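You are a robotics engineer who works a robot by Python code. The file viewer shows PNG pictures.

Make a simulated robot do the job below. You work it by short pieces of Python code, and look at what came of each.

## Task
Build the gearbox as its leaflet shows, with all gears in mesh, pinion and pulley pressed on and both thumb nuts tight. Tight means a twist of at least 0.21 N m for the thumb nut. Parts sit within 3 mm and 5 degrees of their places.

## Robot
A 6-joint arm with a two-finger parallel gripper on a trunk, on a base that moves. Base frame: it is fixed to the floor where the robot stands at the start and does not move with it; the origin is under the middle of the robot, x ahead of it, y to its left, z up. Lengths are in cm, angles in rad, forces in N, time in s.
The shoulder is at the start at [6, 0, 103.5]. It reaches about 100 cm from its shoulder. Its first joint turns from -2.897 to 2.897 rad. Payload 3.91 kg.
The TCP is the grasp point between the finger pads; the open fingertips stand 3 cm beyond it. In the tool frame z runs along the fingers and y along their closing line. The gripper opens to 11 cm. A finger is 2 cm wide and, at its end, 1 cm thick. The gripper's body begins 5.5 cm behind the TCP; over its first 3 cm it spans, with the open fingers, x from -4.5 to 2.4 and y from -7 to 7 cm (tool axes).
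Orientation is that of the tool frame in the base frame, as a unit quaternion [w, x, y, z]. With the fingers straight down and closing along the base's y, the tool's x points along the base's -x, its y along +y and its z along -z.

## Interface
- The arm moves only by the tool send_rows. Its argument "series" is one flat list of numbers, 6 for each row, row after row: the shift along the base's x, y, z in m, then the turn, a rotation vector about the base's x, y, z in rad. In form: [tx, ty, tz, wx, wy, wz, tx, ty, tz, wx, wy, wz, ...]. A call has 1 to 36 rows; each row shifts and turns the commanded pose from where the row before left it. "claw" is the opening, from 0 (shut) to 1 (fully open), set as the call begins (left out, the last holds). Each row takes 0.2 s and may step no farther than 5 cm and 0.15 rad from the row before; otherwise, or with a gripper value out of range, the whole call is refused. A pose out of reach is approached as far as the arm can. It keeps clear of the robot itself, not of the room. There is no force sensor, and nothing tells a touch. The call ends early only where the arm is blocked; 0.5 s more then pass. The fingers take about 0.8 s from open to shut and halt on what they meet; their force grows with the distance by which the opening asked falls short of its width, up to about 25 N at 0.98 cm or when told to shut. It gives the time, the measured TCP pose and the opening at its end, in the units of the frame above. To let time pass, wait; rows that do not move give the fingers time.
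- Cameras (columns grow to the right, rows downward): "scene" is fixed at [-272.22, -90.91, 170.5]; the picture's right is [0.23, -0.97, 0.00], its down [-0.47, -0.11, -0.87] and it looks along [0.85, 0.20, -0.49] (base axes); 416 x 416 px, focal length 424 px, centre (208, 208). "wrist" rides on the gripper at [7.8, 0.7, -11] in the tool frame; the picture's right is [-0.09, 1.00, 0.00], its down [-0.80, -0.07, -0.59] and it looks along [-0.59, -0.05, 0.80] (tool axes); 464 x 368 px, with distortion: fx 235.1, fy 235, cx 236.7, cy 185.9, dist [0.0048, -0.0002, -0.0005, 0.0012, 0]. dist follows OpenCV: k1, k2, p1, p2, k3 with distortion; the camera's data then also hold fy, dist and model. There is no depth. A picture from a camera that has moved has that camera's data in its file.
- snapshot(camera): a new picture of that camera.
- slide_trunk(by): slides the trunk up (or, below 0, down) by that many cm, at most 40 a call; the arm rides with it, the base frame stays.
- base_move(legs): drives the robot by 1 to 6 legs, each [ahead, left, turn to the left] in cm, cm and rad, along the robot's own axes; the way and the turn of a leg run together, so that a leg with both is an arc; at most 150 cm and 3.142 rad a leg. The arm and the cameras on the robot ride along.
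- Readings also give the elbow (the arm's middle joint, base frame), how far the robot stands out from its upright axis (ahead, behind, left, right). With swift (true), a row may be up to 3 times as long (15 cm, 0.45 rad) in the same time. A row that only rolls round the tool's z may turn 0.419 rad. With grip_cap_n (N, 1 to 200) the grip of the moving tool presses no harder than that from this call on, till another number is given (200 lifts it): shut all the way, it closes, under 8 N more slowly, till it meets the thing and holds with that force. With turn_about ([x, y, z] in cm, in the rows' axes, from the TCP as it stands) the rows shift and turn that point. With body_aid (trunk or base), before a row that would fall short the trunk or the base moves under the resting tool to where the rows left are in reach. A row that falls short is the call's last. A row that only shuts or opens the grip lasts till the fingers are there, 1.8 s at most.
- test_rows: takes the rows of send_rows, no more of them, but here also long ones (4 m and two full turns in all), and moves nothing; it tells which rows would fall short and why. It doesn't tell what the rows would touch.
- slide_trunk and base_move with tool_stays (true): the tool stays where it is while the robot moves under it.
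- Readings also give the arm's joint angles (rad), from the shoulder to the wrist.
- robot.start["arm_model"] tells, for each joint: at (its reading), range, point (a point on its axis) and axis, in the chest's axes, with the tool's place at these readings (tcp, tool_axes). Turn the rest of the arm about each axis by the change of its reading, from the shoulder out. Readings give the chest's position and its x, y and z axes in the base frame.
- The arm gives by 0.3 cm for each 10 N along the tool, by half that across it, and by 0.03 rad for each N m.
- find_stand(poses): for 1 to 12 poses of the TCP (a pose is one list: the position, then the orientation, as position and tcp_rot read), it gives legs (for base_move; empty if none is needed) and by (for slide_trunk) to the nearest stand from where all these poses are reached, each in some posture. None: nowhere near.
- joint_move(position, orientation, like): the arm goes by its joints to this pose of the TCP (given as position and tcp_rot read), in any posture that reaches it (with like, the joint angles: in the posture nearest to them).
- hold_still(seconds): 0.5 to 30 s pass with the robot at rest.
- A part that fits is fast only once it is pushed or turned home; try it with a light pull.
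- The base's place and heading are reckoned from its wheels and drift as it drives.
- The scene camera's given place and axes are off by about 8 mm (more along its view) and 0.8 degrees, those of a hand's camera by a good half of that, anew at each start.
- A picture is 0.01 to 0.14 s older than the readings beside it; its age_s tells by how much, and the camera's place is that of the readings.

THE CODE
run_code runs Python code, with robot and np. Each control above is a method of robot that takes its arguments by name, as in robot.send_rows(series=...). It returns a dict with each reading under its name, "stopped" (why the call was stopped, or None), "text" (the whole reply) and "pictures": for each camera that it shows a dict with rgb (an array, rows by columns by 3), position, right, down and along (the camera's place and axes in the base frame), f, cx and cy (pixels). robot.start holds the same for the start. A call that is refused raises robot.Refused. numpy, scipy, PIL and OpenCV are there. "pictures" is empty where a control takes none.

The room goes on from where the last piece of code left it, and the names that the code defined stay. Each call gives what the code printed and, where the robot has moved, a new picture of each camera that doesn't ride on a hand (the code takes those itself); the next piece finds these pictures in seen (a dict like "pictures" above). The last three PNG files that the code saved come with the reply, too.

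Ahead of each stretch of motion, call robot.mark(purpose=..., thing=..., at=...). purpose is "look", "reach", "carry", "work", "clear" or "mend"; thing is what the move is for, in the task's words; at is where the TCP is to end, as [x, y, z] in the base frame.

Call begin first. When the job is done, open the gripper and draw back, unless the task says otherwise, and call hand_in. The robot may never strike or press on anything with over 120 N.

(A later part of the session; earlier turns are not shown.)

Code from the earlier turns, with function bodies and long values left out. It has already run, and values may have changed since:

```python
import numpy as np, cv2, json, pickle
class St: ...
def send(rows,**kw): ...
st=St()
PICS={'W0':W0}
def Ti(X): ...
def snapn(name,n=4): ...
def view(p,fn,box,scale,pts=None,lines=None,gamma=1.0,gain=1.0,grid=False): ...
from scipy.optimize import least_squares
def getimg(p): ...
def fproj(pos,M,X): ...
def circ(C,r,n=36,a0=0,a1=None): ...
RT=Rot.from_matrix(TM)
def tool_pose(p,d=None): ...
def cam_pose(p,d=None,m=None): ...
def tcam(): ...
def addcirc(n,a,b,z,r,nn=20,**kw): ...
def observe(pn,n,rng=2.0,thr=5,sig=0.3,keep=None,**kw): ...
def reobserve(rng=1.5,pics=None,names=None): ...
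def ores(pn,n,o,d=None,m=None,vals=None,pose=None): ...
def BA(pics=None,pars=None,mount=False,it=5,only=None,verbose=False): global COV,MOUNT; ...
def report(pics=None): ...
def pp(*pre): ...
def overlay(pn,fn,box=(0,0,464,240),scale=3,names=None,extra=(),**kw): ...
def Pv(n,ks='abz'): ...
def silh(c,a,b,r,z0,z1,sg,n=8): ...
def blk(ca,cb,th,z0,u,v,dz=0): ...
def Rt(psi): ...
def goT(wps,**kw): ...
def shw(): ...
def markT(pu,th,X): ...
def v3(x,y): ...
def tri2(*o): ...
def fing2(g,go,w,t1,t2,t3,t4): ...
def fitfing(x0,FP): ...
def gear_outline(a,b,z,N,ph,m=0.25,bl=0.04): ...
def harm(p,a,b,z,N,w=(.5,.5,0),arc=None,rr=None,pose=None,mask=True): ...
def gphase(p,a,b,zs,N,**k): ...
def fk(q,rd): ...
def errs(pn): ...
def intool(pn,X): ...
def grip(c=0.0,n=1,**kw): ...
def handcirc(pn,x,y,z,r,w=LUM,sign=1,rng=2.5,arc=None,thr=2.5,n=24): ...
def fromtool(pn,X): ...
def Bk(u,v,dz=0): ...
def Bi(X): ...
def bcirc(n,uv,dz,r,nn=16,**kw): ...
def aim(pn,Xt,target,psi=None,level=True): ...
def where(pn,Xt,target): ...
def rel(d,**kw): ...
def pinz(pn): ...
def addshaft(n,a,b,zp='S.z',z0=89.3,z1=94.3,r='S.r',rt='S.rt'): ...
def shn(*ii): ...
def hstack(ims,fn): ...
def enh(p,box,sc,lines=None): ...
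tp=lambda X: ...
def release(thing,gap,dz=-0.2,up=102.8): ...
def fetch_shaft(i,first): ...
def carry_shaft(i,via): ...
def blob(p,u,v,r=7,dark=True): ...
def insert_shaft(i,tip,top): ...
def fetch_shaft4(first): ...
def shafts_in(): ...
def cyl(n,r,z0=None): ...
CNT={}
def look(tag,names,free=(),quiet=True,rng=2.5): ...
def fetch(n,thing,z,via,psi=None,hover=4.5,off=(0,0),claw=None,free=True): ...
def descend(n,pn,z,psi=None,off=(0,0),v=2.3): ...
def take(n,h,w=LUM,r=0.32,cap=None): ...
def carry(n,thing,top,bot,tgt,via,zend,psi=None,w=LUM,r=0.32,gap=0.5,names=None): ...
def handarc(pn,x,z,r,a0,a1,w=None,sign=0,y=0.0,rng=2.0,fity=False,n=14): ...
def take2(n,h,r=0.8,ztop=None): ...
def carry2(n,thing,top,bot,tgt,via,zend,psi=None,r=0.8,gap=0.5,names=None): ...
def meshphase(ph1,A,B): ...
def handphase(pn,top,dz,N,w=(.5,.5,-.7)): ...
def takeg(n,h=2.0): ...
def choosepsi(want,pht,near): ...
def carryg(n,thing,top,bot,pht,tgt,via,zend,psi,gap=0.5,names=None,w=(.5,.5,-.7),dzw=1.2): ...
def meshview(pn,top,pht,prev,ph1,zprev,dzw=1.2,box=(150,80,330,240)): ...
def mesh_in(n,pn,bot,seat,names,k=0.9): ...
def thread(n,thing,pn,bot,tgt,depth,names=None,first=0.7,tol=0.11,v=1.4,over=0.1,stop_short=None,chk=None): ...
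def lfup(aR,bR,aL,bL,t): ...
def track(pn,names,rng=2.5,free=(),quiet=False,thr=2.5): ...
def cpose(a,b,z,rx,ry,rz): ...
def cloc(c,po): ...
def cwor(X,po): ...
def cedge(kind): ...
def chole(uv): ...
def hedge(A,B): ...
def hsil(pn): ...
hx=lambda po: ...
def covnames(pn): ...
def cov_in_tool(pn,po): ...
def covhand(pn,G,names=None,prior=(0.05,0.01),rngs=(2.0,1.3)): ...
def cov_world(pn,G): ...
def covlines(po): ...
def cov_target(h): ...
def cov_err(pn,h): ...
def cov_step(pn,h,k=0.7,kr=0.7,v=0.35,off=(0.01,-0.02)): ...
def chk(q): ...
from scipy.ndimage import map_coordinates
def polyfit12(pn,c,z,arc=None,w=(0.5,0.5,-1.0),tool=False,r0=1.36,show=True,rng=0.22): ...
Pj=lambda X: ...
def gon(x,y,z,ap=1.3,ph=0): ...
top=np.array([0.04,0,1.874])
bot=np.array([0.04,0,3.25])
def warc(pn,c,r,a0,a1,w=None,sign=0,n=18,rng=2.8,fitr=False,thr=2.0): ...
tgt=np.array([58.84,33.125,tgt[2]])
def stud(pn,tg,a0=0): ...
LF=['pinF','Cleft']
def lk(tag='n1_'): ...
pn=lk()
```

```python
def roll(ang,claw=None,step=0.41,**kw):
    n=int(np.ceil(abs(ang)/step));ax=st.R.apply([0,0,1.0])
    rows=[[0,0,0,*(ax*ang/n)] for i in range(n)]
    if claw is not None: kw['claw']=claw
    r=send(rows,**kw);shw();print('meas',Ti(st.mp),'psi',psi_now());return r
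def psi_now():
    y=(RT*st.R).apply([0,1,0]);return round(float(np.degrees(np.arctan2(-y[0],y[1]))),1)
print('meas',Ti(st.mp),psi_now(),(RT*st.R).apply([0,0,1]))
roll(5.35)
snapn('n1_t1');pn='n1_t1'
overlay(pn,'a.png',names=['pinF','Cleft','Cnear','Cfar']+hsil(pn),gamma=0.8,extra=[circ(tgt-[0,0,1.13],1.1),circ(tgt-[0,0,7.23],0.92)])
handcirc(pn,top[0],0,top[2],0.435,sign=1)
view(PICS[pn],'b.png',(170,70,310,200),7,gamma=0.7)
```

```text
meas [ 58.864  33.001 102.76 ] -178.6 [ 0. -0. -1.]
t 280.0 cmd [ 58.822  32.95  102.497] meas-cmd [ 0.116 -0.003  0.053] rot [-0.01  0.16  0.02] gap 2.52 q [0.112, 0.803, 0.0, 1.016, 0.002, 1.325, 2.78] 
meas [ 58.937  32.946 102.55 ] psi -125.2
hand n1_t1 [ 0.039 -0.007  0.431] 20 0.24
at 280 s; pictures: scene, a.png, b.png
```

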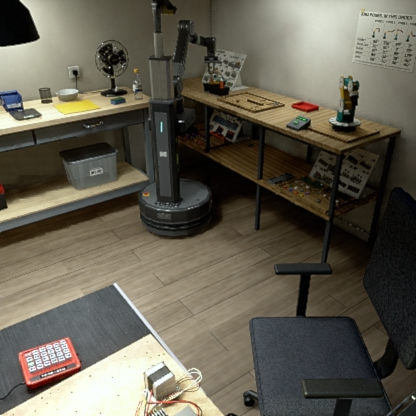

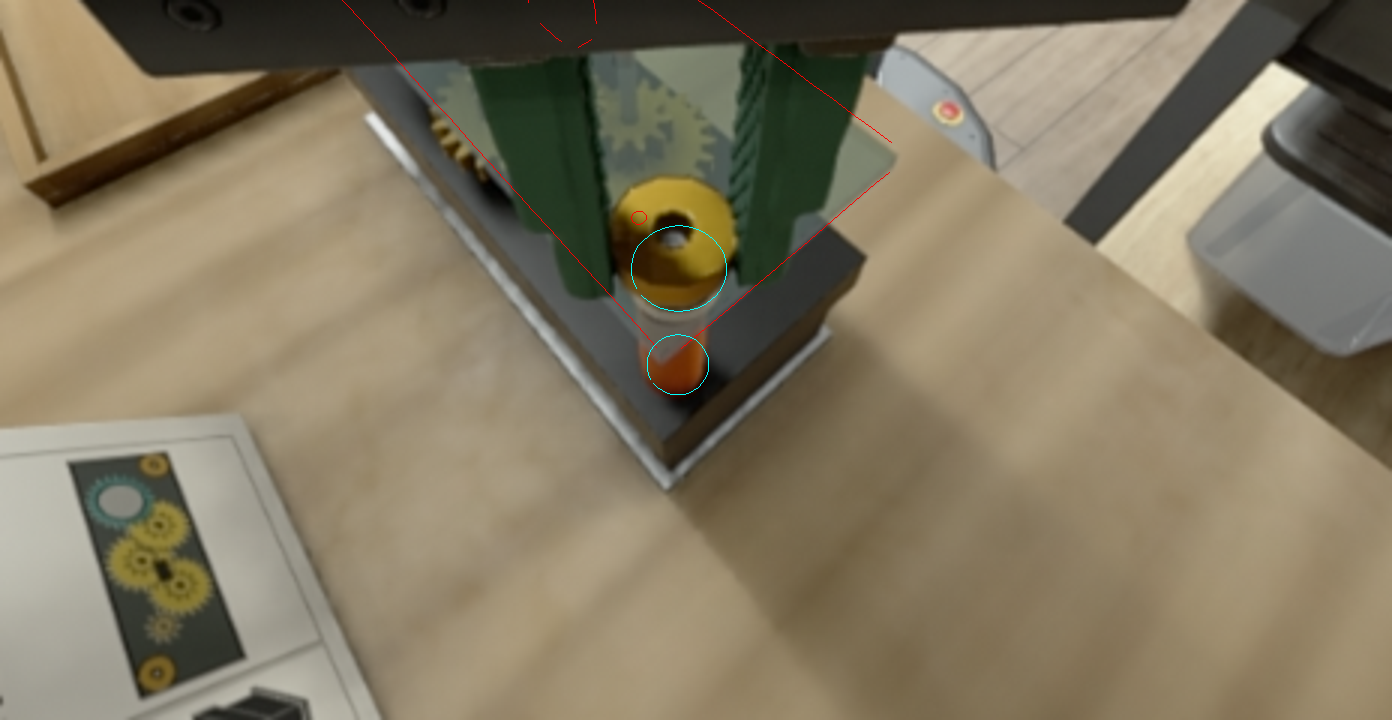

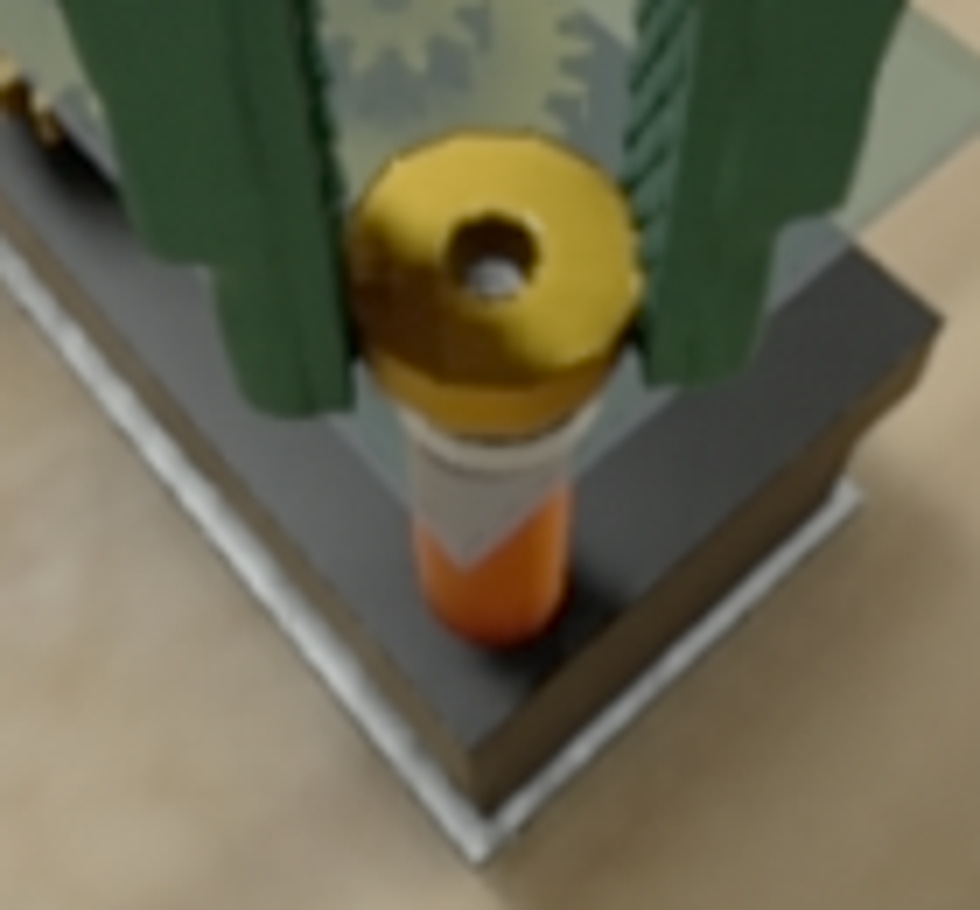

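```python
def rollrows(ang,step=0.41):
    n=int(np.ceil(abs(ang)/step));ax=st.R.apply([0,0,1.0]);return [[0,0,0,*(ax*ang/n)] for i in range(n)]
send([[0]*6],claw=3.4/11)
roll(-np.radians(300))
pn=lk();stud(pn,tgt)
t,R=tool_pose(PICS[pn]);X=intool(pn,[tgt[0],tgt[1],tgt[2]-0.87+1.376]);print('tool',t,'nut top expected',X)
for z in (X[2]-0.1,X[2],X[2]+0.1): handcirc(pn,X[0],X[1],z,0.435,sign=1)
polyfit12(pn,X[:2],X[2],w=(.5,.5,-1),tool=True,r0=1.32,arc=lambda t:(t>110)&(t<250))
overlay(pn,'a.png',names=LF+hsil(pn),box=(100,40,464,200),scale=4,gamma=0.8,extra=[circ(tgt-[0,0,1.13],1.1),circ(tgt-[0,0,7.23],0.92),circ(fromtool(pn,X),0.435)])
```

```text
t 283.7 cmd [ 58.822  32.95  102.497] meas-cmd [-0.042 -0.02  -0.137] rot [-0.21  0.29 -0.29] gap 3.45 q [0.11, 0.805, 0.0, 1.018, -0.002, 1.321, -2.449] 
meas [ 58.78  32.93 102.36] psi 174.8
n1_6 d [0.043 0.168 0.025] [0.03 0.02 0.04] pinF:10/0.24 Cleft:8/0.17 Ch1:5/0.26 Ch2:5/0.06 Ch5:5/0.11 Ch6:5/0.23 Ch9:5/0.19
n1_6 tool [ 58.819  33.167 102.387] est-cmd [-0.003  0.218 -0.11 ] [-0.2   0.31 -0.15]
  warc [58.837 33.129  0.92 ] 18 0.2
tool [ 58.819  33.167 102.387] nut top expected [0.033 0.033 1.725]
hand n1_6 [0.038 0.047 0.433] 24 0.23
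hand n1_6 [-0.024  0.043  0.437] 24 0.23
hand n1_6 [-0.085  0.039  0.44 ] 24 0.23
n1_6 12gon centre,apothem,flat normal [-0.082  0.04   1.292  6.66 ] res 0.003
at 284 s; pictures: scene, a.png
```

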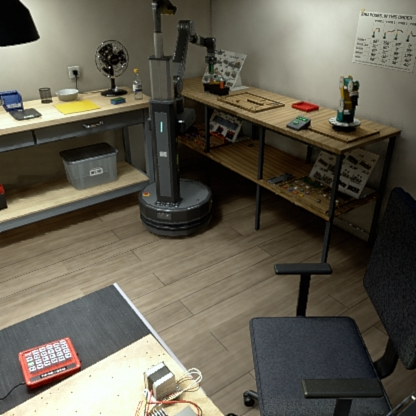

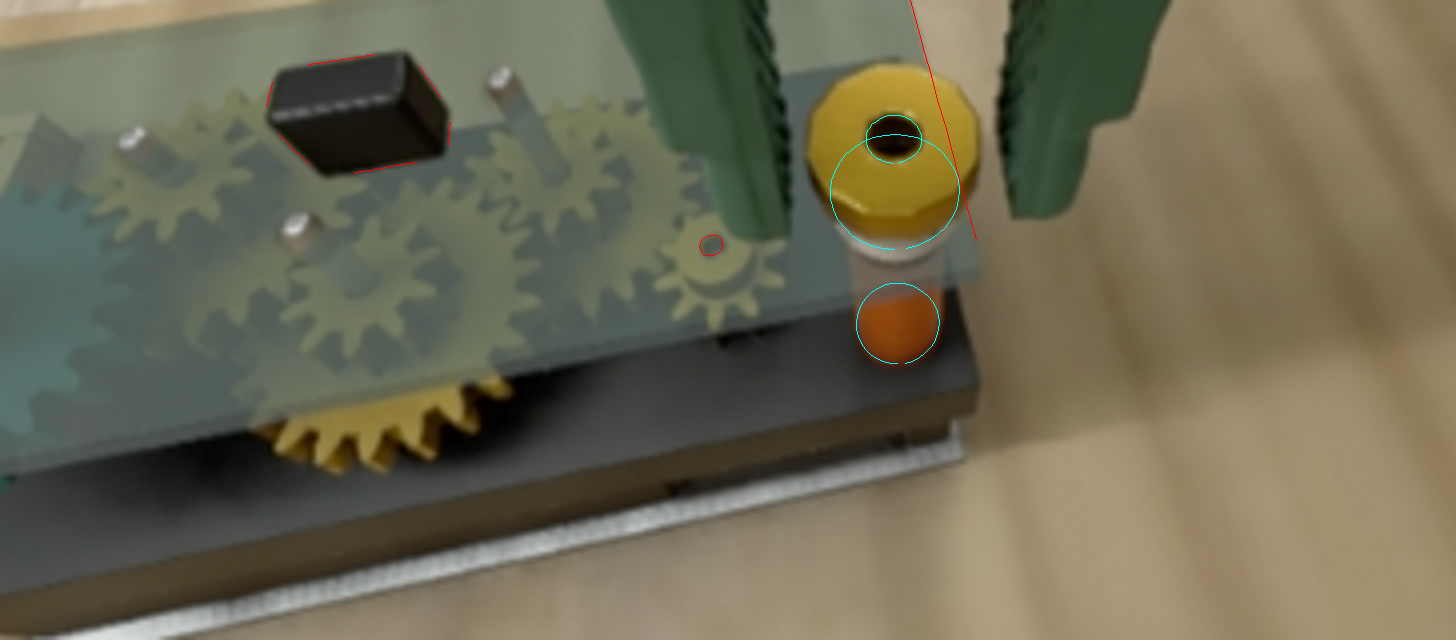

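```python
grip(0)
pn=lk();handcirc(pn,0.03,0,1.63,0.435,sign=1);print(tool_pose(PICS[pn])[0])
polyfit12(pn,[0,0],1.63,w=(.5,.5,-1),tool=True,r0=1.32,arc=lambda t:(t>125)&(t<235))
send([[0,0,-0.0012,0,0,0]]+rollrows(5.33));shw();print(Ti(st.mp),psi_now())
snapn('n1_t2');pn='n1_t2'
handcirc(pn,0.03,0,1.63,0.435,sign=1)
polyfit12(pn,[0,0],1.63,w=(.5,.5,-1),tool=True,r0=1.32,arc=lambda t:(t>125)&(t<235))
hstack([view(PICS[q],None,(190,60,290,200),7,gamma=0.7) for q in ('n1_t1','n1_t2')],'b.png')
```

```text
t 284.4 cmd [ 58.822  32.95  102.497] meas-cmd [-0.149  0.152 -0.157] rot [0.07 0.14 0.08] gap 2.7 q [0.112, 0.803, 0.0, 1.023, 0.003, 1.316, -2.454] 
n1_7 d [ 0.037 -0.022  0.026] [-0.    0.03  0.06] pinF:16/0.44 Cleft:8/0.34 Ch1:5/0.22 Ch2:5/0.11 Ch5:5/0.08 Ch6:5/0.16 Ch9:5/0.30 Ch10:5/0.53
n1_7 tool [ 58.767  33.131 102.337] est-cmd [-0.055  0.181 -0.16 ] [0.08 0.18 0.06]
hand n1_7 [0.046 0.    0.435] 24 0.26
[ 58.767  33.131 102.337]
n1_7 12gon centre,apothem,flat normal [-0.029  0.001  1.272  7.493] res 0.004
t 287.9 cmd [ 58.822  32.95  102.377] meas-cmd [-0.004  0.013 -0.117] rot [-0.32  0.16 -0.02] gap 2.7 q [0.11, 0.806, 0.0, 1.023, -0.003, 1.318, 2.88] 
[ 58.818  32.962 102.26 ] -130.6
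hand n1_t2 [ 0.066 -0.006  0.441] 18 0.23
n1_t2 12gon centre,apothem,flat normal [ 0.03  -0.02   1.307  5.926] res 0.004
at 288 s; pictures: scene, b.png
```

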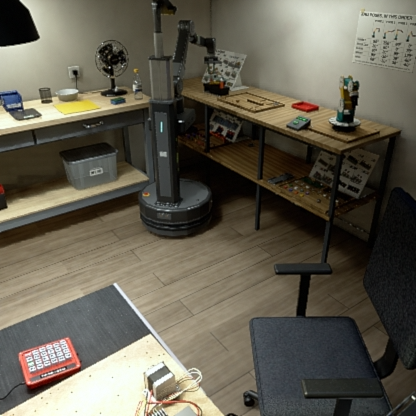

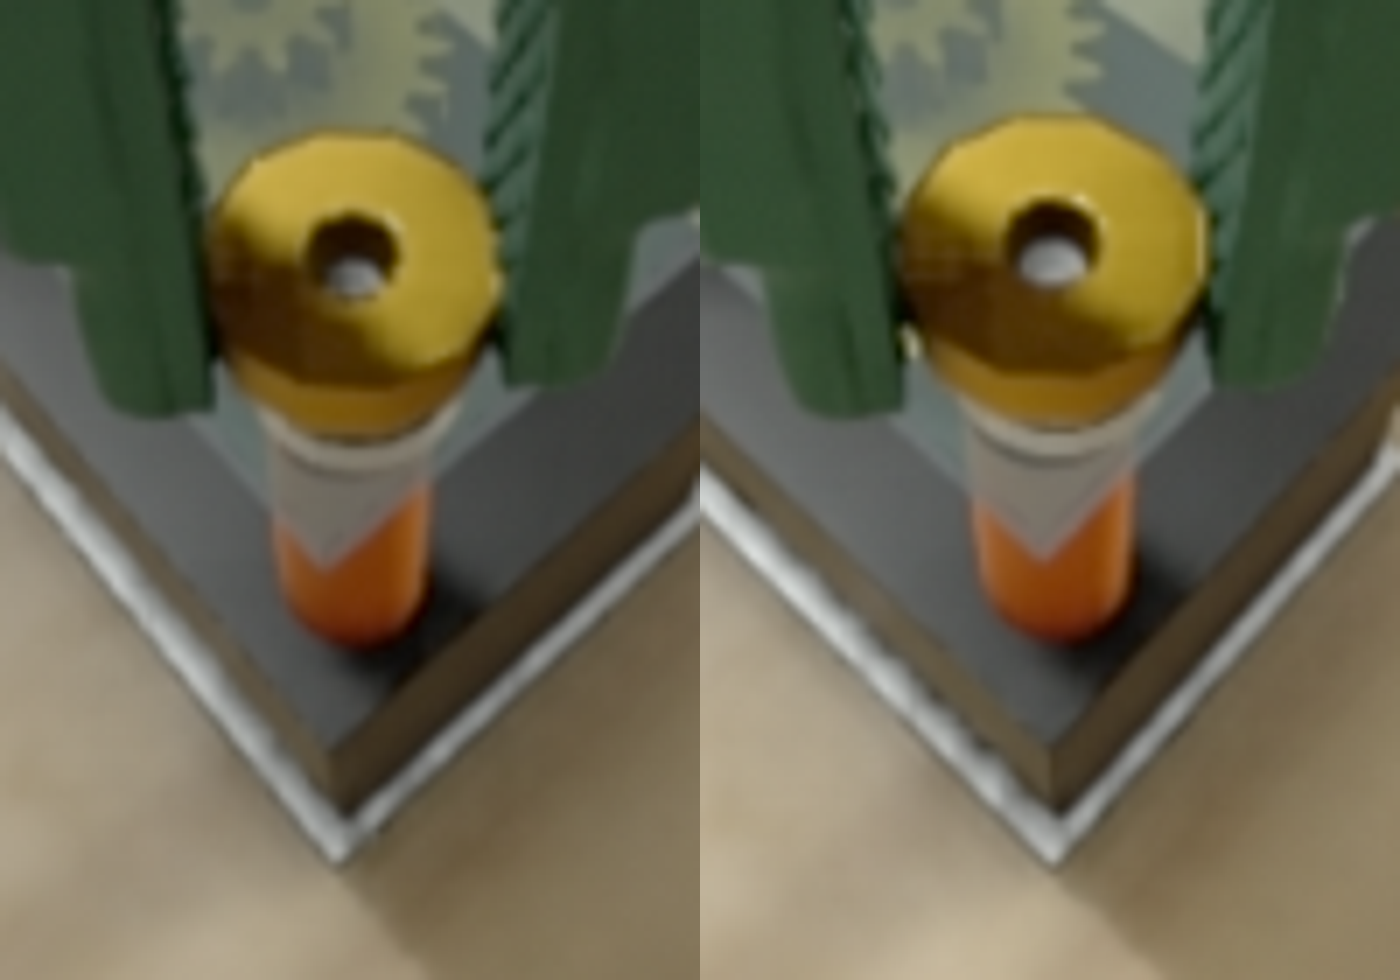

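```python
def nutin(pn,z=1.63,show=True):
    c=handcirc(pn,0.03,0,z,0.435,sign=1)
    g=polyfit12(pn,c[:2],z,w=(.5,.5,-1),tool=True,r0=1.32,arc=lambda t:(t>122)&(t<238))
    return c,g[3]
def back(beta,tg,a0=0):
    send([[0]*6],claw=3.4/11)
    roll(-np.radians(beta))
    pn=lk();s=stud(pn,tg,a0);t,R=tool_pose(PICS[pn])
    c,ph=nutin(pn,1.65)
    # height of the nut: where the ray through its bore meets the stud's axis
    C=cam_pose(PICS[pn])[0];P_=fromtool(pn,c);dv=P_-C;k=((np.array(tg[:2])-C[:2])@dv[:2])/(dv[:2]@dv[:2]);Xn=C+k*dv
    print('nut bottom below stud top',round(Xn[2]-1.376-tg[2],3),'lateral',np.round(Xn[:2]-tg[:2],3),'phase',round(ph,1));return pn,ph
def fwd(ang,press=0.0,tag='n1_t'):
    send(([[0,0,-press/100,0,0,0]] if press else [])+rollrows(np.radians(ang)));shw();print('meas',Ti(st.mp),'psi',psi_now())
    CNT[tag]=CNT.get(tag,2)+1;q=f'{tag}{CNT[tag]}';snapn(q);c,ph=nutin(q);return q,ph
pn,ph=back(324,tgt)
grip(0);snapn('tmp');nutin('tmp')
pn,ph=fwd(324,0.12)
hstack([view(PICS[q],None,(190,60,290,200),7,gamma=0.7) for q in ('n1_t2',pn)],'b.png')
```

```text
t 291.9 cmd [ 58.822  32.95  102.377] meas-cmd [ 0.063  0.043 -0.137] rot [0.1  0.05 0.22] gap 3.37 q [0.112, 0.805, 0.0, 1.023, 0.002, 1.314, -2.786] 
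meas [ 58.884  32.993 102.24 ] psi -166.6
n1_8 d [-0.038  0.026 -0.072] [ 0.01  0.01 -0.03] Cleft:5/0.90 Ch2:5/0.24 Ch6:5/0.26 Ch10:5/0.34
n1_8 tool [ 58.858  33.047 102.174] est-cmd [ 0.037  0.097 -0.203] [0.06 0.1  0.24]
  warc [58.866 33.08   0.92 ] 18 0.18
hand n1_8 [-0.041 -0.04   0.432] 24 0.17
n1_8 12gon centre,apothem,flat normal [-0.041 -0.072  1.331  0.612] res 0.006
nut bottom below stud top -0.942 lateral [ 0.007 -0.041] phase 0.6
t 292.6 cmd [ 58.822  32.95  102.377] meas-cmd [ 0.029  0.067 -0.127] rot [ 0.1   0.05 -0.14] gap 2.59 q [0.112, 0.805, 0.0, 1.023, 0.002, 1.316, -2.777] 
hand tmp [ 0.014 -0.006  0.429] 24 0.2
tmp 12gon centre,apothem,flat normal [ 0.005 -0.035  1.322  0.216] res 0.004
t 296.0 cmd [ 58.822  32.95  102.257] meas-cmd [0.013 0.132 0.023] rot [ 0.08  0.08 -0.02] gap 2.5 q [0.112, 0.805, 0.0, 1.025, 0.0, 1.311, 2.878] 
meas [ 58.834  33.082 102.28 ] psi -130.6
hand n1_t3 [-0.029 -0.001  0.431] 16 0.16
n1_t3 12gon centre,apothem,flat normal [-0.013 -0.015  1.326  6.124] res 0.007
at 296 s; pictures: scene, b.png
```

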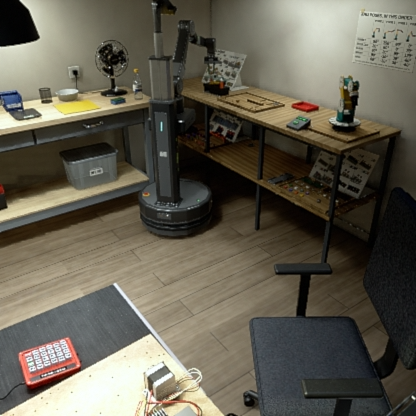

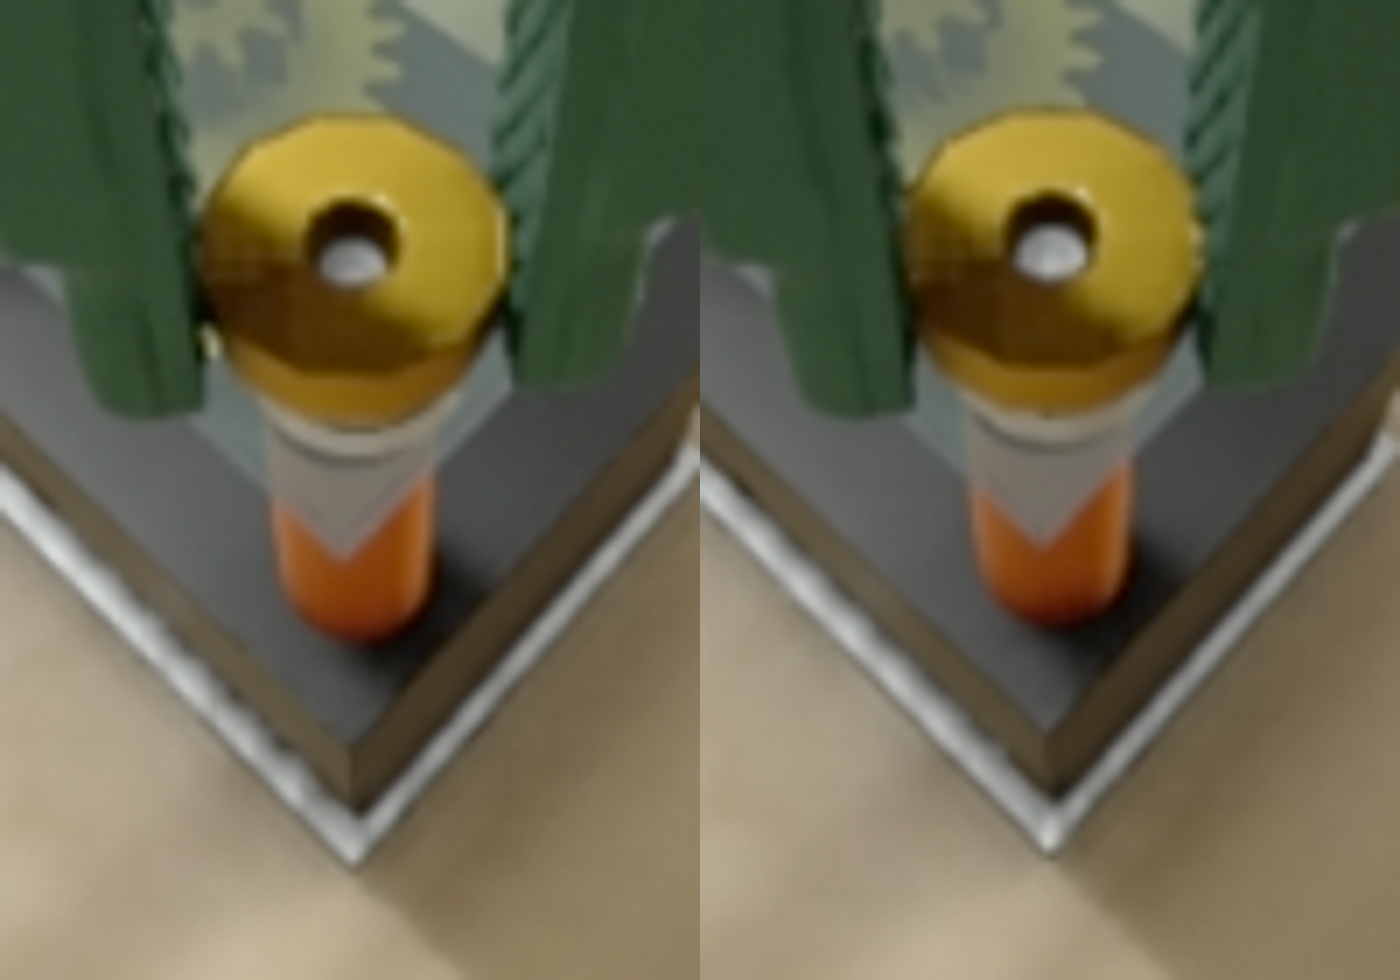

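```python
nutin('n1_t1',1.87)
snapn('n1_t3b')
hstack([view(PICS[q],None,(212,122,268,190),8,gamma=0.6) for q in ('n1_t1','n1_t2','n1_t3b')],'a.png')
hstack([view(PICS[q],None,(212,122,268,190),6,gamma=0.6) for q in ('n1_5','n1_6','n1_8','tmp')],'b.png')
```

```text
hand n1_t1 [ 0.042 -0.007  0.431] 20 0.24
n1_t1 12gon centre,apothem,flat normal [ 0.049 -0.005  1.31   7.446] res 0.007
at 296 s; pictures: a.png, b.png
```

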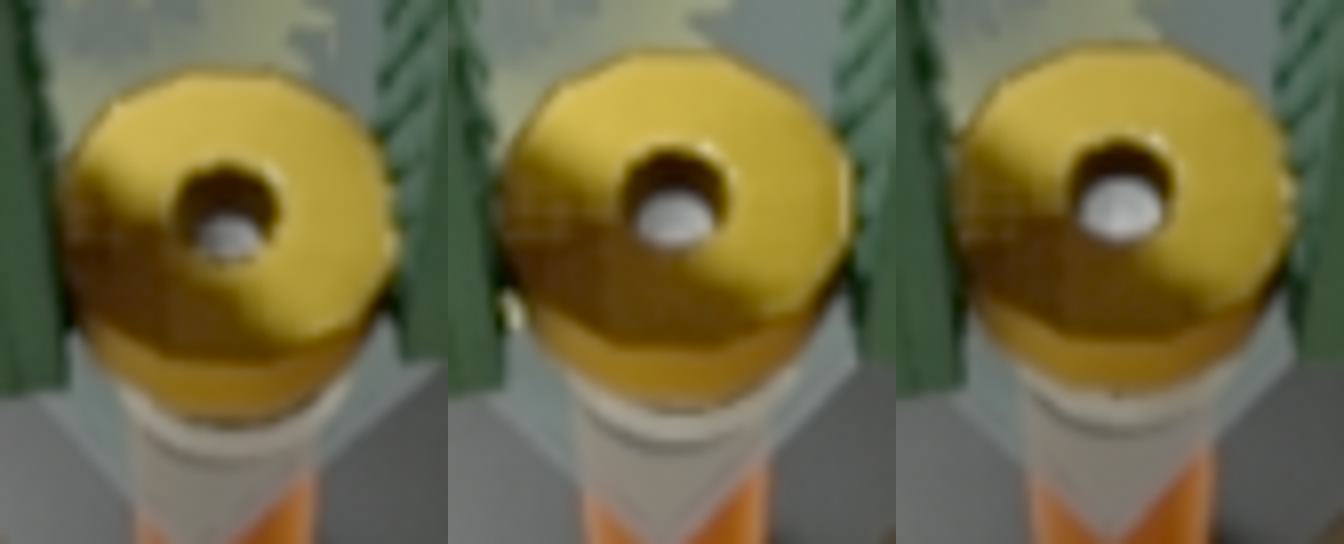

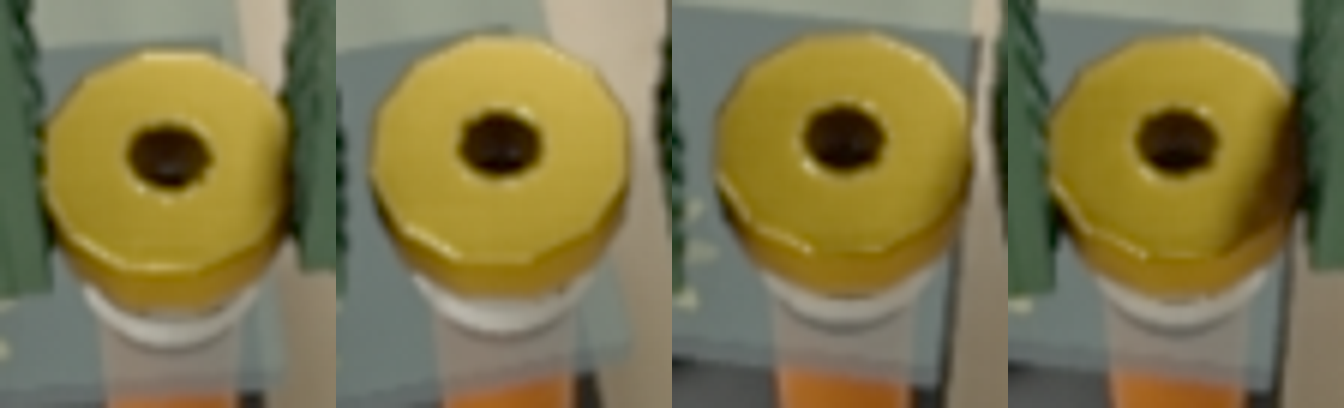

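```python
pn,ph=back(324,tgt)
grip(0);snapn('tmp');nutin('tmp')
pn,ph=fwd(165,0.0)
hstack([view(PICS[q],None,(190,60,290,200),7,gamma=0.7) for q in ('tmp',pn)],'b.png')
```

```text
t 300.1 cmd [ 58.822  32.95  102.257] meas-cmd [-0.107 -0.036  0.013] rot [0.1  0.31 0.19] gap 3.42 q [0.112, 0.803, 0.0, 1.028, 0.002, 1.311, -2.78] 
meas [ 58.715  32.914 102.27 ] psi -166.6
n1_9 d [-0.006  0.066 -0.133] [ 0.02 -0.01 -0.05] Cleft:10/0.67 Ch2:5/0.07 Ch6:5/0.08
n1_9 tool [ 58.721  33.015 102.099] est-cmd [-0.101  0.066 -0.157] [0.09 0.26 0.08]
  warc [58.844 33.082  0.92 ] 18 0.15
hand n1_9 [ 0.099 -0.036  0.432] 24 0.19
n1_9 12gon centre,apothem,flat normal [ 0.086 -0.069  1.33   0.001] res 0.004
nut bottom below stud top -1.009 lateral [ 0.007 -0.042] phase 0.0
t 300.8 cmd [ 58.822  32.95  102.257] meas-cmd [-0.103 -0.086 -0.017] rot [0.1  0.31 0.19] gap 2.58 q [0.112, 0.805, 0.0, 1.026, 0.003, 1.312, -2.78] 
hand tmp [ 0.112 -0.006  0.432] 24 0.21
tmp 12gon centre,apothem,flat normal [ 0.088 -0.039  1.316 28.745] res 0.004
t 302.8 cmd [ 58.822  32.95  102.257] meas-cmd [ 0.048  0.229 -0.087] rot [-0.03 -0.16  0.09] gap 2.53 q [0.11, 0.801, 0.0, 1.031, -0.002, 1.3, 0.103] 
meas [ 58.87   33.178 102.17 ] psi 28.4
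hand n1_t4 [0.139 0.002 0.423] 24 0.3
n1_t4 12gon centre,apothem,flat normal [ 0.017 -0.018  1.129 19.876] res 0.024
at 303 s; pictures: scene, b.png
```

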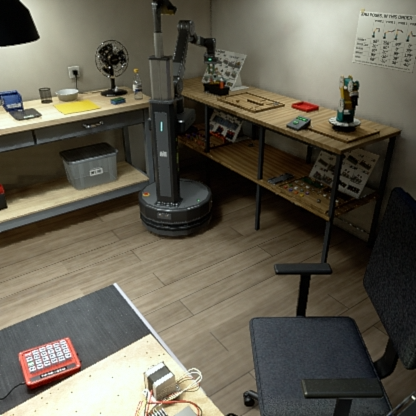

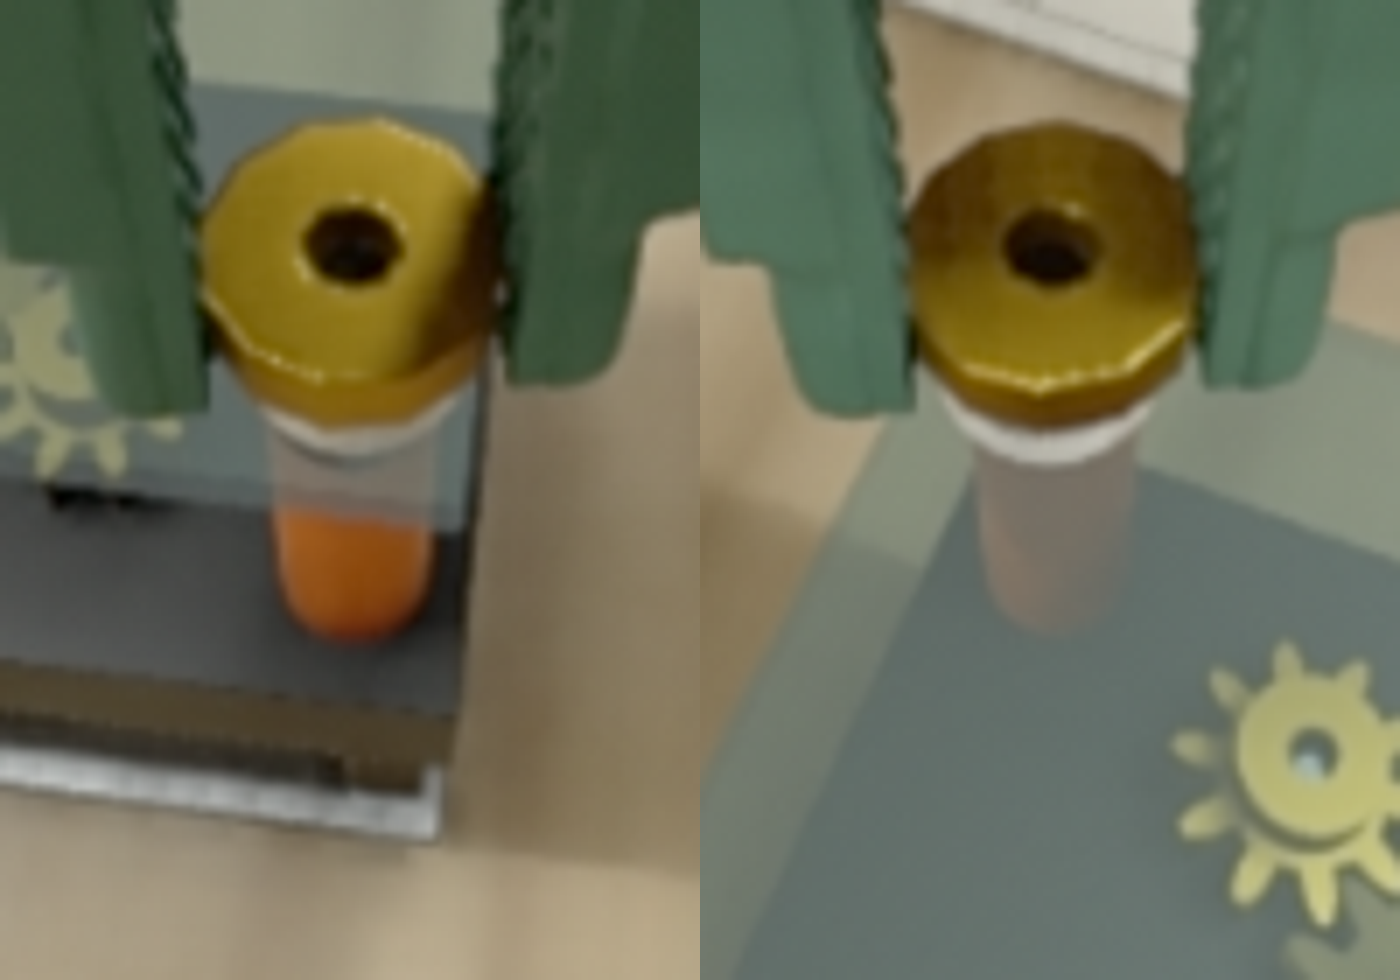

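```python
def phase(pn,z=1.65,show=True):
    img=getimg(PICS[pn]);g=-(img[...,2]+8)/(img[...,0]+img[...,1]+16)
    from scipy.ndimage import gaussian_filter
    out=[]
    for zz,a0,a1 in((z,120,240),(z+1.0,-50,50)):
        th=np.radians(np.arange(a0,a1,2.0));rr=np.linspace(0.95,1.75,65)
        P=np.stack([0.05+np.outer(np.cos(th),rr),np.outer(np.sin(th),rr),np.full((len(th),len(rr)),zz)],-1).reshape(-1,3)
        uv=fproj(*tcam(),P)
        v=np.stack([map_coordinates(img[...,k],[uv[:,1],uv[:,0]],order=3).reshape(len(th),-1) for k in range(3)],-1)
        s=v[...,2];d=np.gradient(s,axis=1);k=np.clip(d.argmax(1),4,len(rr)-5)
        re=np.array([(np.clip(d[i,j-4:j+5]-0.6*d[i,j],0,None)@rr[j-4:j+5])/np.clip(d[i,j-4:j+5]-0.6*d[i,j],0,None).sum() for i,j in enumerate(k)])
        A=np.c_[np.ones_like(th),np.cos(th),np.sin(th),np.cos(2*th),np.sin(2*th),np.cos(12*th),np.sin(12*th)]
        x=least_squares(lambda x:A@x-re,np.r_[1.33,np.zeros(6)],loss='soft_l1',f_scale=0.015).x
        out.append((round(float((np.degrees(np.arctan2(x[6],x[5]))/12-15)%30),1),round(float(np.hypot(x[5],x[6])),3)))
    if show: print(pn,'phase far/near (deg, amp)',out)
    return out
for q in ['n1_5','n1_6','n1_7','n1_t2','n1_8','n1_t3','n1_9','tmp','n1_t4']: phase(q,1.87 if q=='n1_5' else 1.65)
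send(rollrows(np.radians(20),0.07));shw()
snapn('n1_t5');phase('n1_t5')
hstack([view(PICS[q],None,(190,60,290,200),7,gamma=0.7) for q in ('n1_t4','n1_t5')],'b.png')
```

```text
n1_5 phase far/near (deg, amp) [(3.3, 0.011), (28.5, 0.004)]
n1_6 phase far/near (deg, amp) [(27.5, 0.057), (4.3, 0.011)]
n1_7 phase far/near (deg, amp) [(9.7, 0.007), (0.6, 0.027)]
n1_t2 phase far/near (deg, amp) [(7.0, 0.023), (18.0, 0.002)]
n1_8 phase far/near (deg, amp) [(4.7, 0.052), (1.7, 0.004)]
n1_t3 phase far/near (deg, amp) [(6.0, 0.02), (15.3, 0.008)]
n1_9 phase far/near (deg, amp) [(0.6, 0.073), (28.5, 0.021)]
tmp phase far/near (deg, amp) [(29.9, 0.073), (28.4, 0.021)]
n1_t4 phase far/near (deg, amp) [(23.2, 0.016), (17.3, 0.009)]
t 304.2 cmd [ 58.822  32.95  102.257] meas-cmd [ 0.031  0.187 -0.097] rot [ 0.1  -0.21 -0.12] gap 2.53 q [0.11, 0.801, 0.0, 1.031, -0.002, 1.3, 0.452] 
n1_t5 phase far/near (deg, amp) [(11.0, 0.062), (5.1, 0.02)]
at 304 s; pictures: scene, b.png
```

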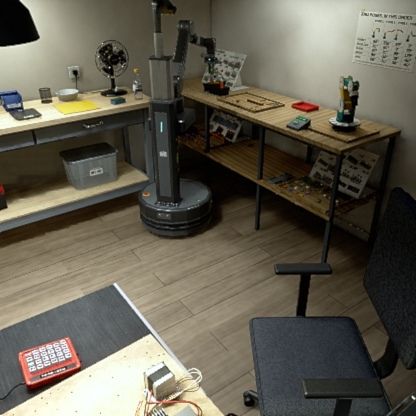

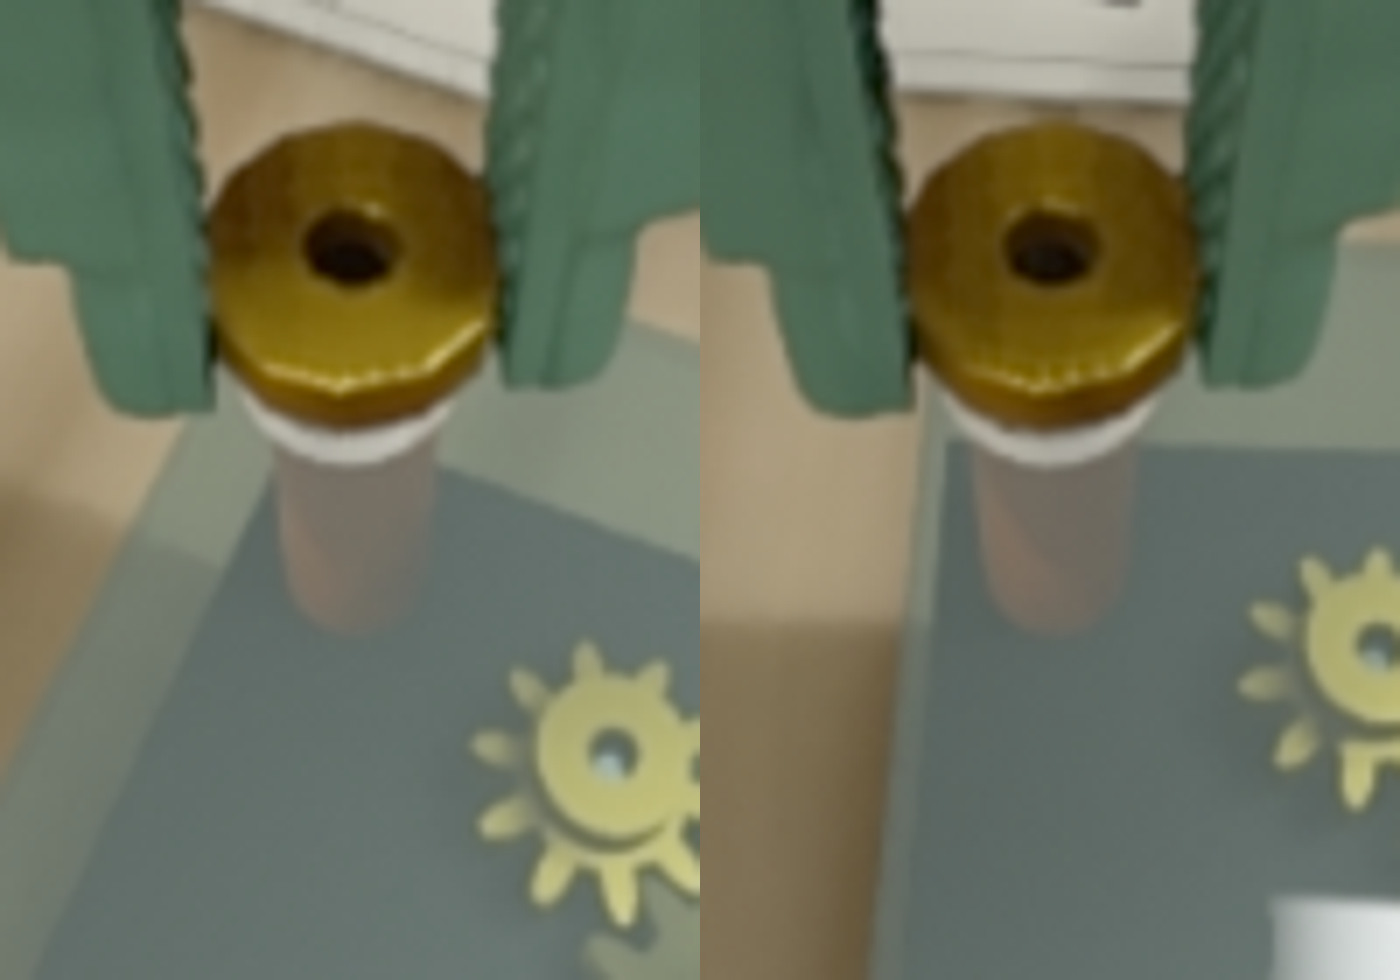

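```python
def turn(deg,step=0.2,tag='n1_t',press=0):
    send(([[0,0,-press/100,0,0,0]] if press else [])+rollrows(np.radians(deg),step));shw();print('meas',Ti(st.mp),'psi',psi_now())
    CNT[tag]=CNT.get(tag,0)+1;q=f'{tag}{CNT[tag]}';snapn(q);return q
CNT['n1_t']=5
pn=turn(135);nutin(pn)
hstack([view(PICS[q],None,(200,100,280,200),6,gamma=0.7) for q in ('n1_t5',pn,'n1_t3')],'b.png')
```

```text
t 307.0 cmd [ 58.822  32.95  102.257] meas-cmd [-0.062 -0.011 -0.227] rot [-0.34  0.47 -0.1 ] gap 2.53 q [0.11, 0.81, 0.0, 1.023, 0.0, 1.318, 2.812] 
meas [ 58.76   32.938 102.03 ] psi -126.6
hand n1_t6 [ 0.153 -0.01   0.447] 18 0.3
n1_t6 12gon centre,apothem,flat normal [ 0.1   -0.015  1.289 22.736] res 0.004
at 307 s; pictures: scene, b.png
```

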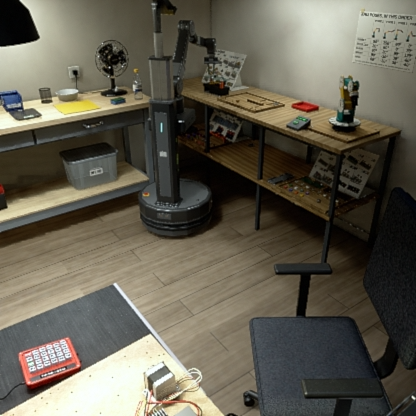

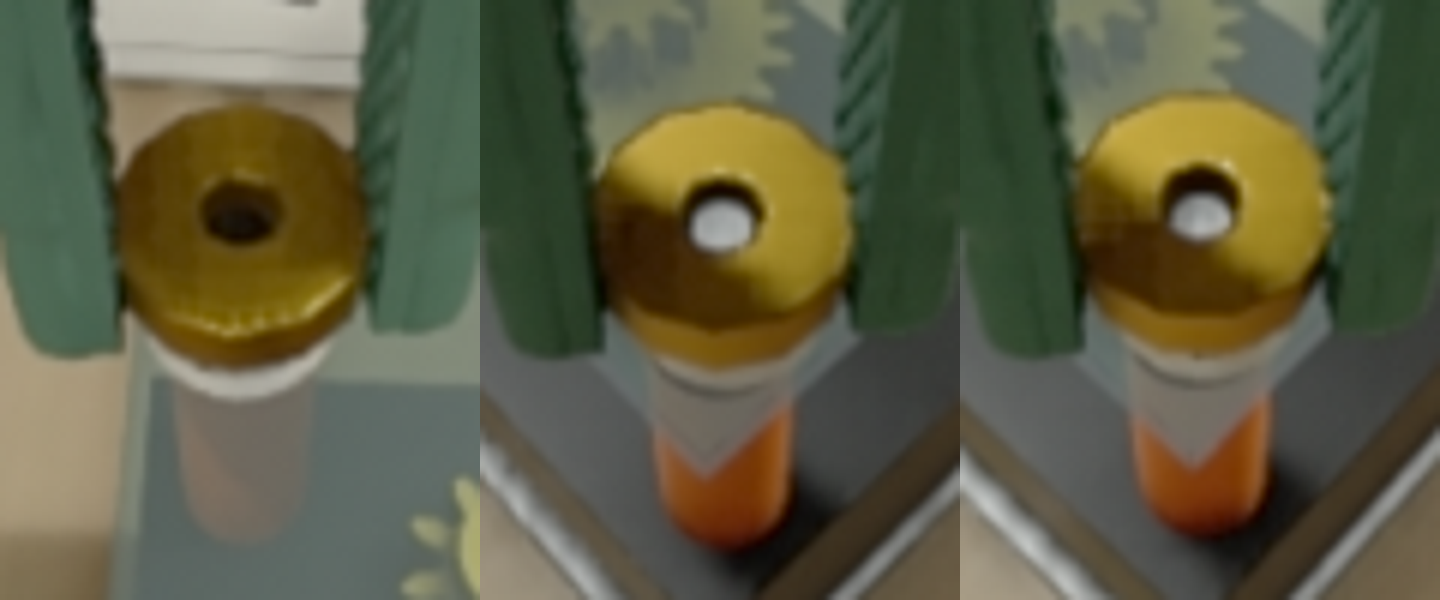

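```python
pn,ph=back(307.5,tgt)
grip(0);snapn('tmp');nutin('tmp')
pn=turn(105);nutin(pn)
hstack([view(PICS[q],None,(200,100,280,200),7,gamma=0.7) for q in ('tmp',pn)],'b.png')
```

```text
t 311.2 cmd [ 58.822  32.95  102.257] meas-cmd [-0.031 -0.063  0.003] rot [0.11 0.04 0.03] gap 3.41 q [0.112, 0.803, 0.0, 1.03, 0.002, 1.307, -2.559] 
meas [ 58.791  32.886 102.26 ] psi -179.1
n1_10 d [ 0.145  0.069 -0.073] [ 0.01 -0.01  0.02] Cleft:8/0.53 Ch1:5/0.18 Ch2:5/0.07 Ch5:5/0.18 Ch9:5/0.33 Ch10:5/0.67
n1_10 tool [ 58.886  33.06  102.192] est-cmd [ 0.064  0.111 -0.065] [0.09 0.06 0.02]
  warc [58.819 33.15   0.92 ] 18 0.17
hand n1_10 [ 0.017 -0.091  0.43 ] 24 0.22
n1_10 12gon centre,apothem,flat normal [-0.047 -0.092  1.279  0.215] res 0.004
nut bottom below stud top -1.085 lateral [0.002 0.034] phase 0.2
t 311.9 cmd [ 58.822  32.95  102.257] meas-cmd [-0.112  0.078 -0.027] rot [0.17 0.19 0.14] gap 2.59 q [0.112, 0.805, 0.0, 1.028, 0.002, 1.309, -2.56] 
hand tmp [-0.055 -0.008  0.431] 24 0.25
tmp 12gon centre,apothem,flat normal [-0.12  -0.017  1.277  0.078] res 0.005
t 314.3 cmd [ 58.822  32.95  102.257] meas-cmd [-0.086 -0.045 -0.187] rot [ 0.19 -0.12 -0.07] gap 2.51 q [0.112, 0.803, 0.0, 1.031, 0.002, 1.304, -0.726] 
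meas [ 58.736  32.905 102.07 ] psi 75.9
hand n1_t7 [-0.013  0.016  0.457] 21 0.3
n1_t7 12gon centre,apothem,flat normal [-0.221  0.069  1.104 10.958] res 0.013
at 314 s; pictures: scene, b.png
```

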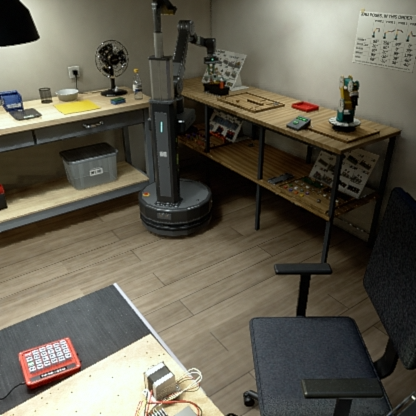

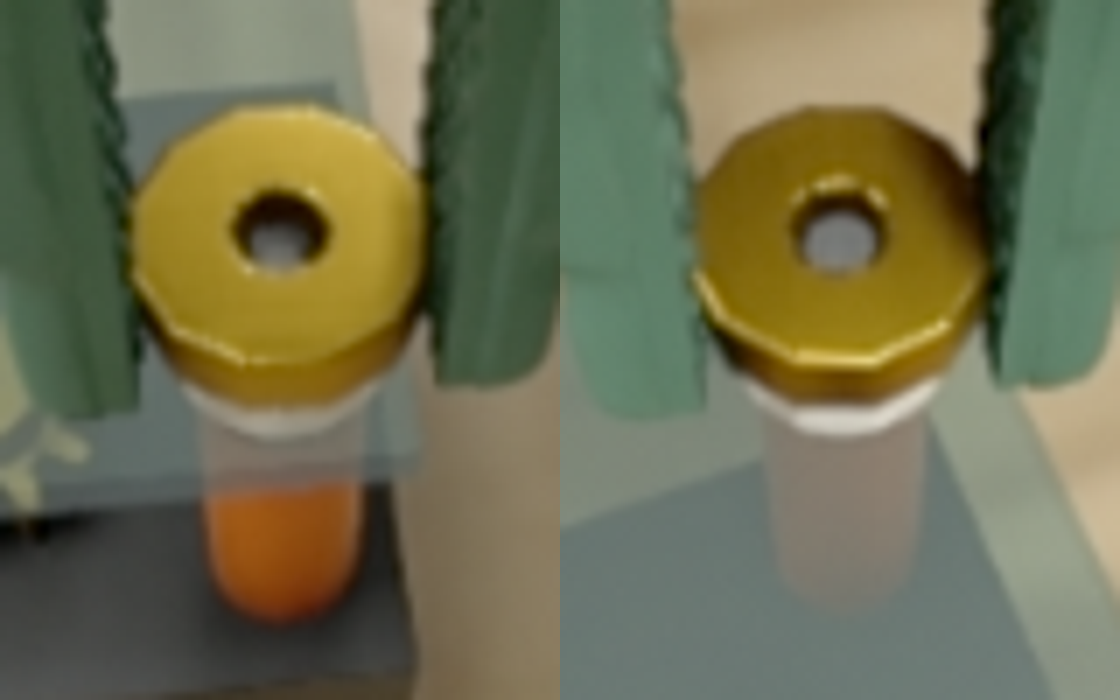

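```python
pn=turn(105);nutin(pn)
hstack([view(PICS[q],None,(200,100,280,200),7,gamma=0.7) for q in ('n1_t7',pn)],'b.png')
```

```text
t 316.7 cmd [ 58.822  32.95  102.257] meas-cmd [ 0.071  0.064 -0.117] rot [-0.22 -0.14  0.59] gap 2.59 q [0.11, 0.805, 0.0, 1.028, -0.003, 1.306, 1.1] 
meas [ 58.893  33.013 102.14 ] psi -29.1
hand n1_t8 [0.058 0.004 0.432] 21 0.31
n1_t8 12gon centre,apothem,flat normal [ 0.011 -0.007  1.277  2.166] res 0.005
at 317 s; pictures: scene, b.png
```

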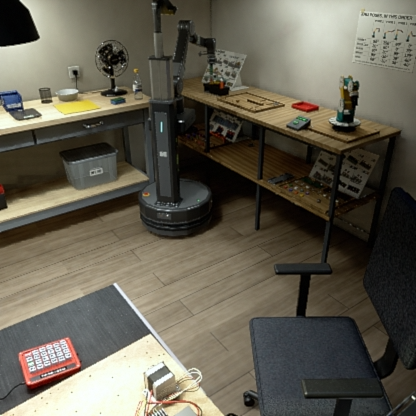

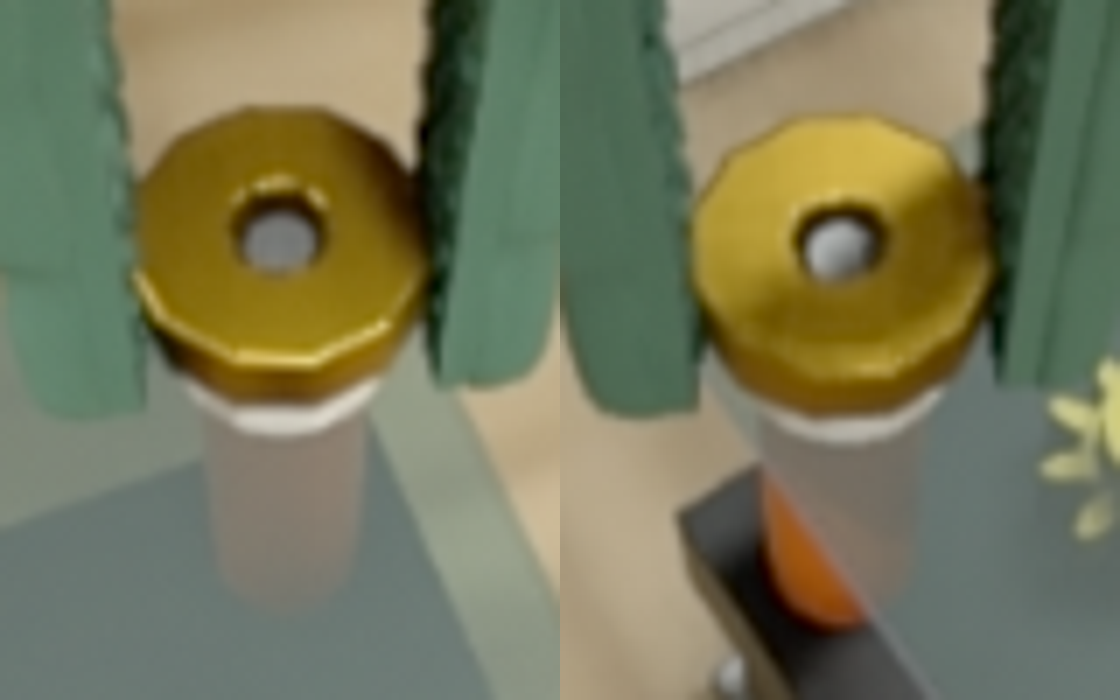

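```python
pn=turn(15,0.07);nutin(pn)
hstack([view(PICS[q],None,(200,100,280,200),7,gamma=0.7) for q in ('n1_t8',pn)],'b.png')
```

```text
t 318.4 cmd [ 58.822  32.95  102.257] meas-cmd [ 0.09   0.027 -0.087] rot [-0.   -0.11  0.08] gap 2.67 q [0.112, 0.805, 0.0, 1.028, 0.0, 1.306, 1.365] 
meas [ 58.911  32.976 102.17 ] psi -44.1
hand n1_t9 [ 0.128 -0.009  0.46 ] 19 0.21
n1_t9 12gon centre,apothem,flat normal [ 0.056 -0.014  1.283 15.147] res 0.005
at 318 s; pictures: scene, b.png
```

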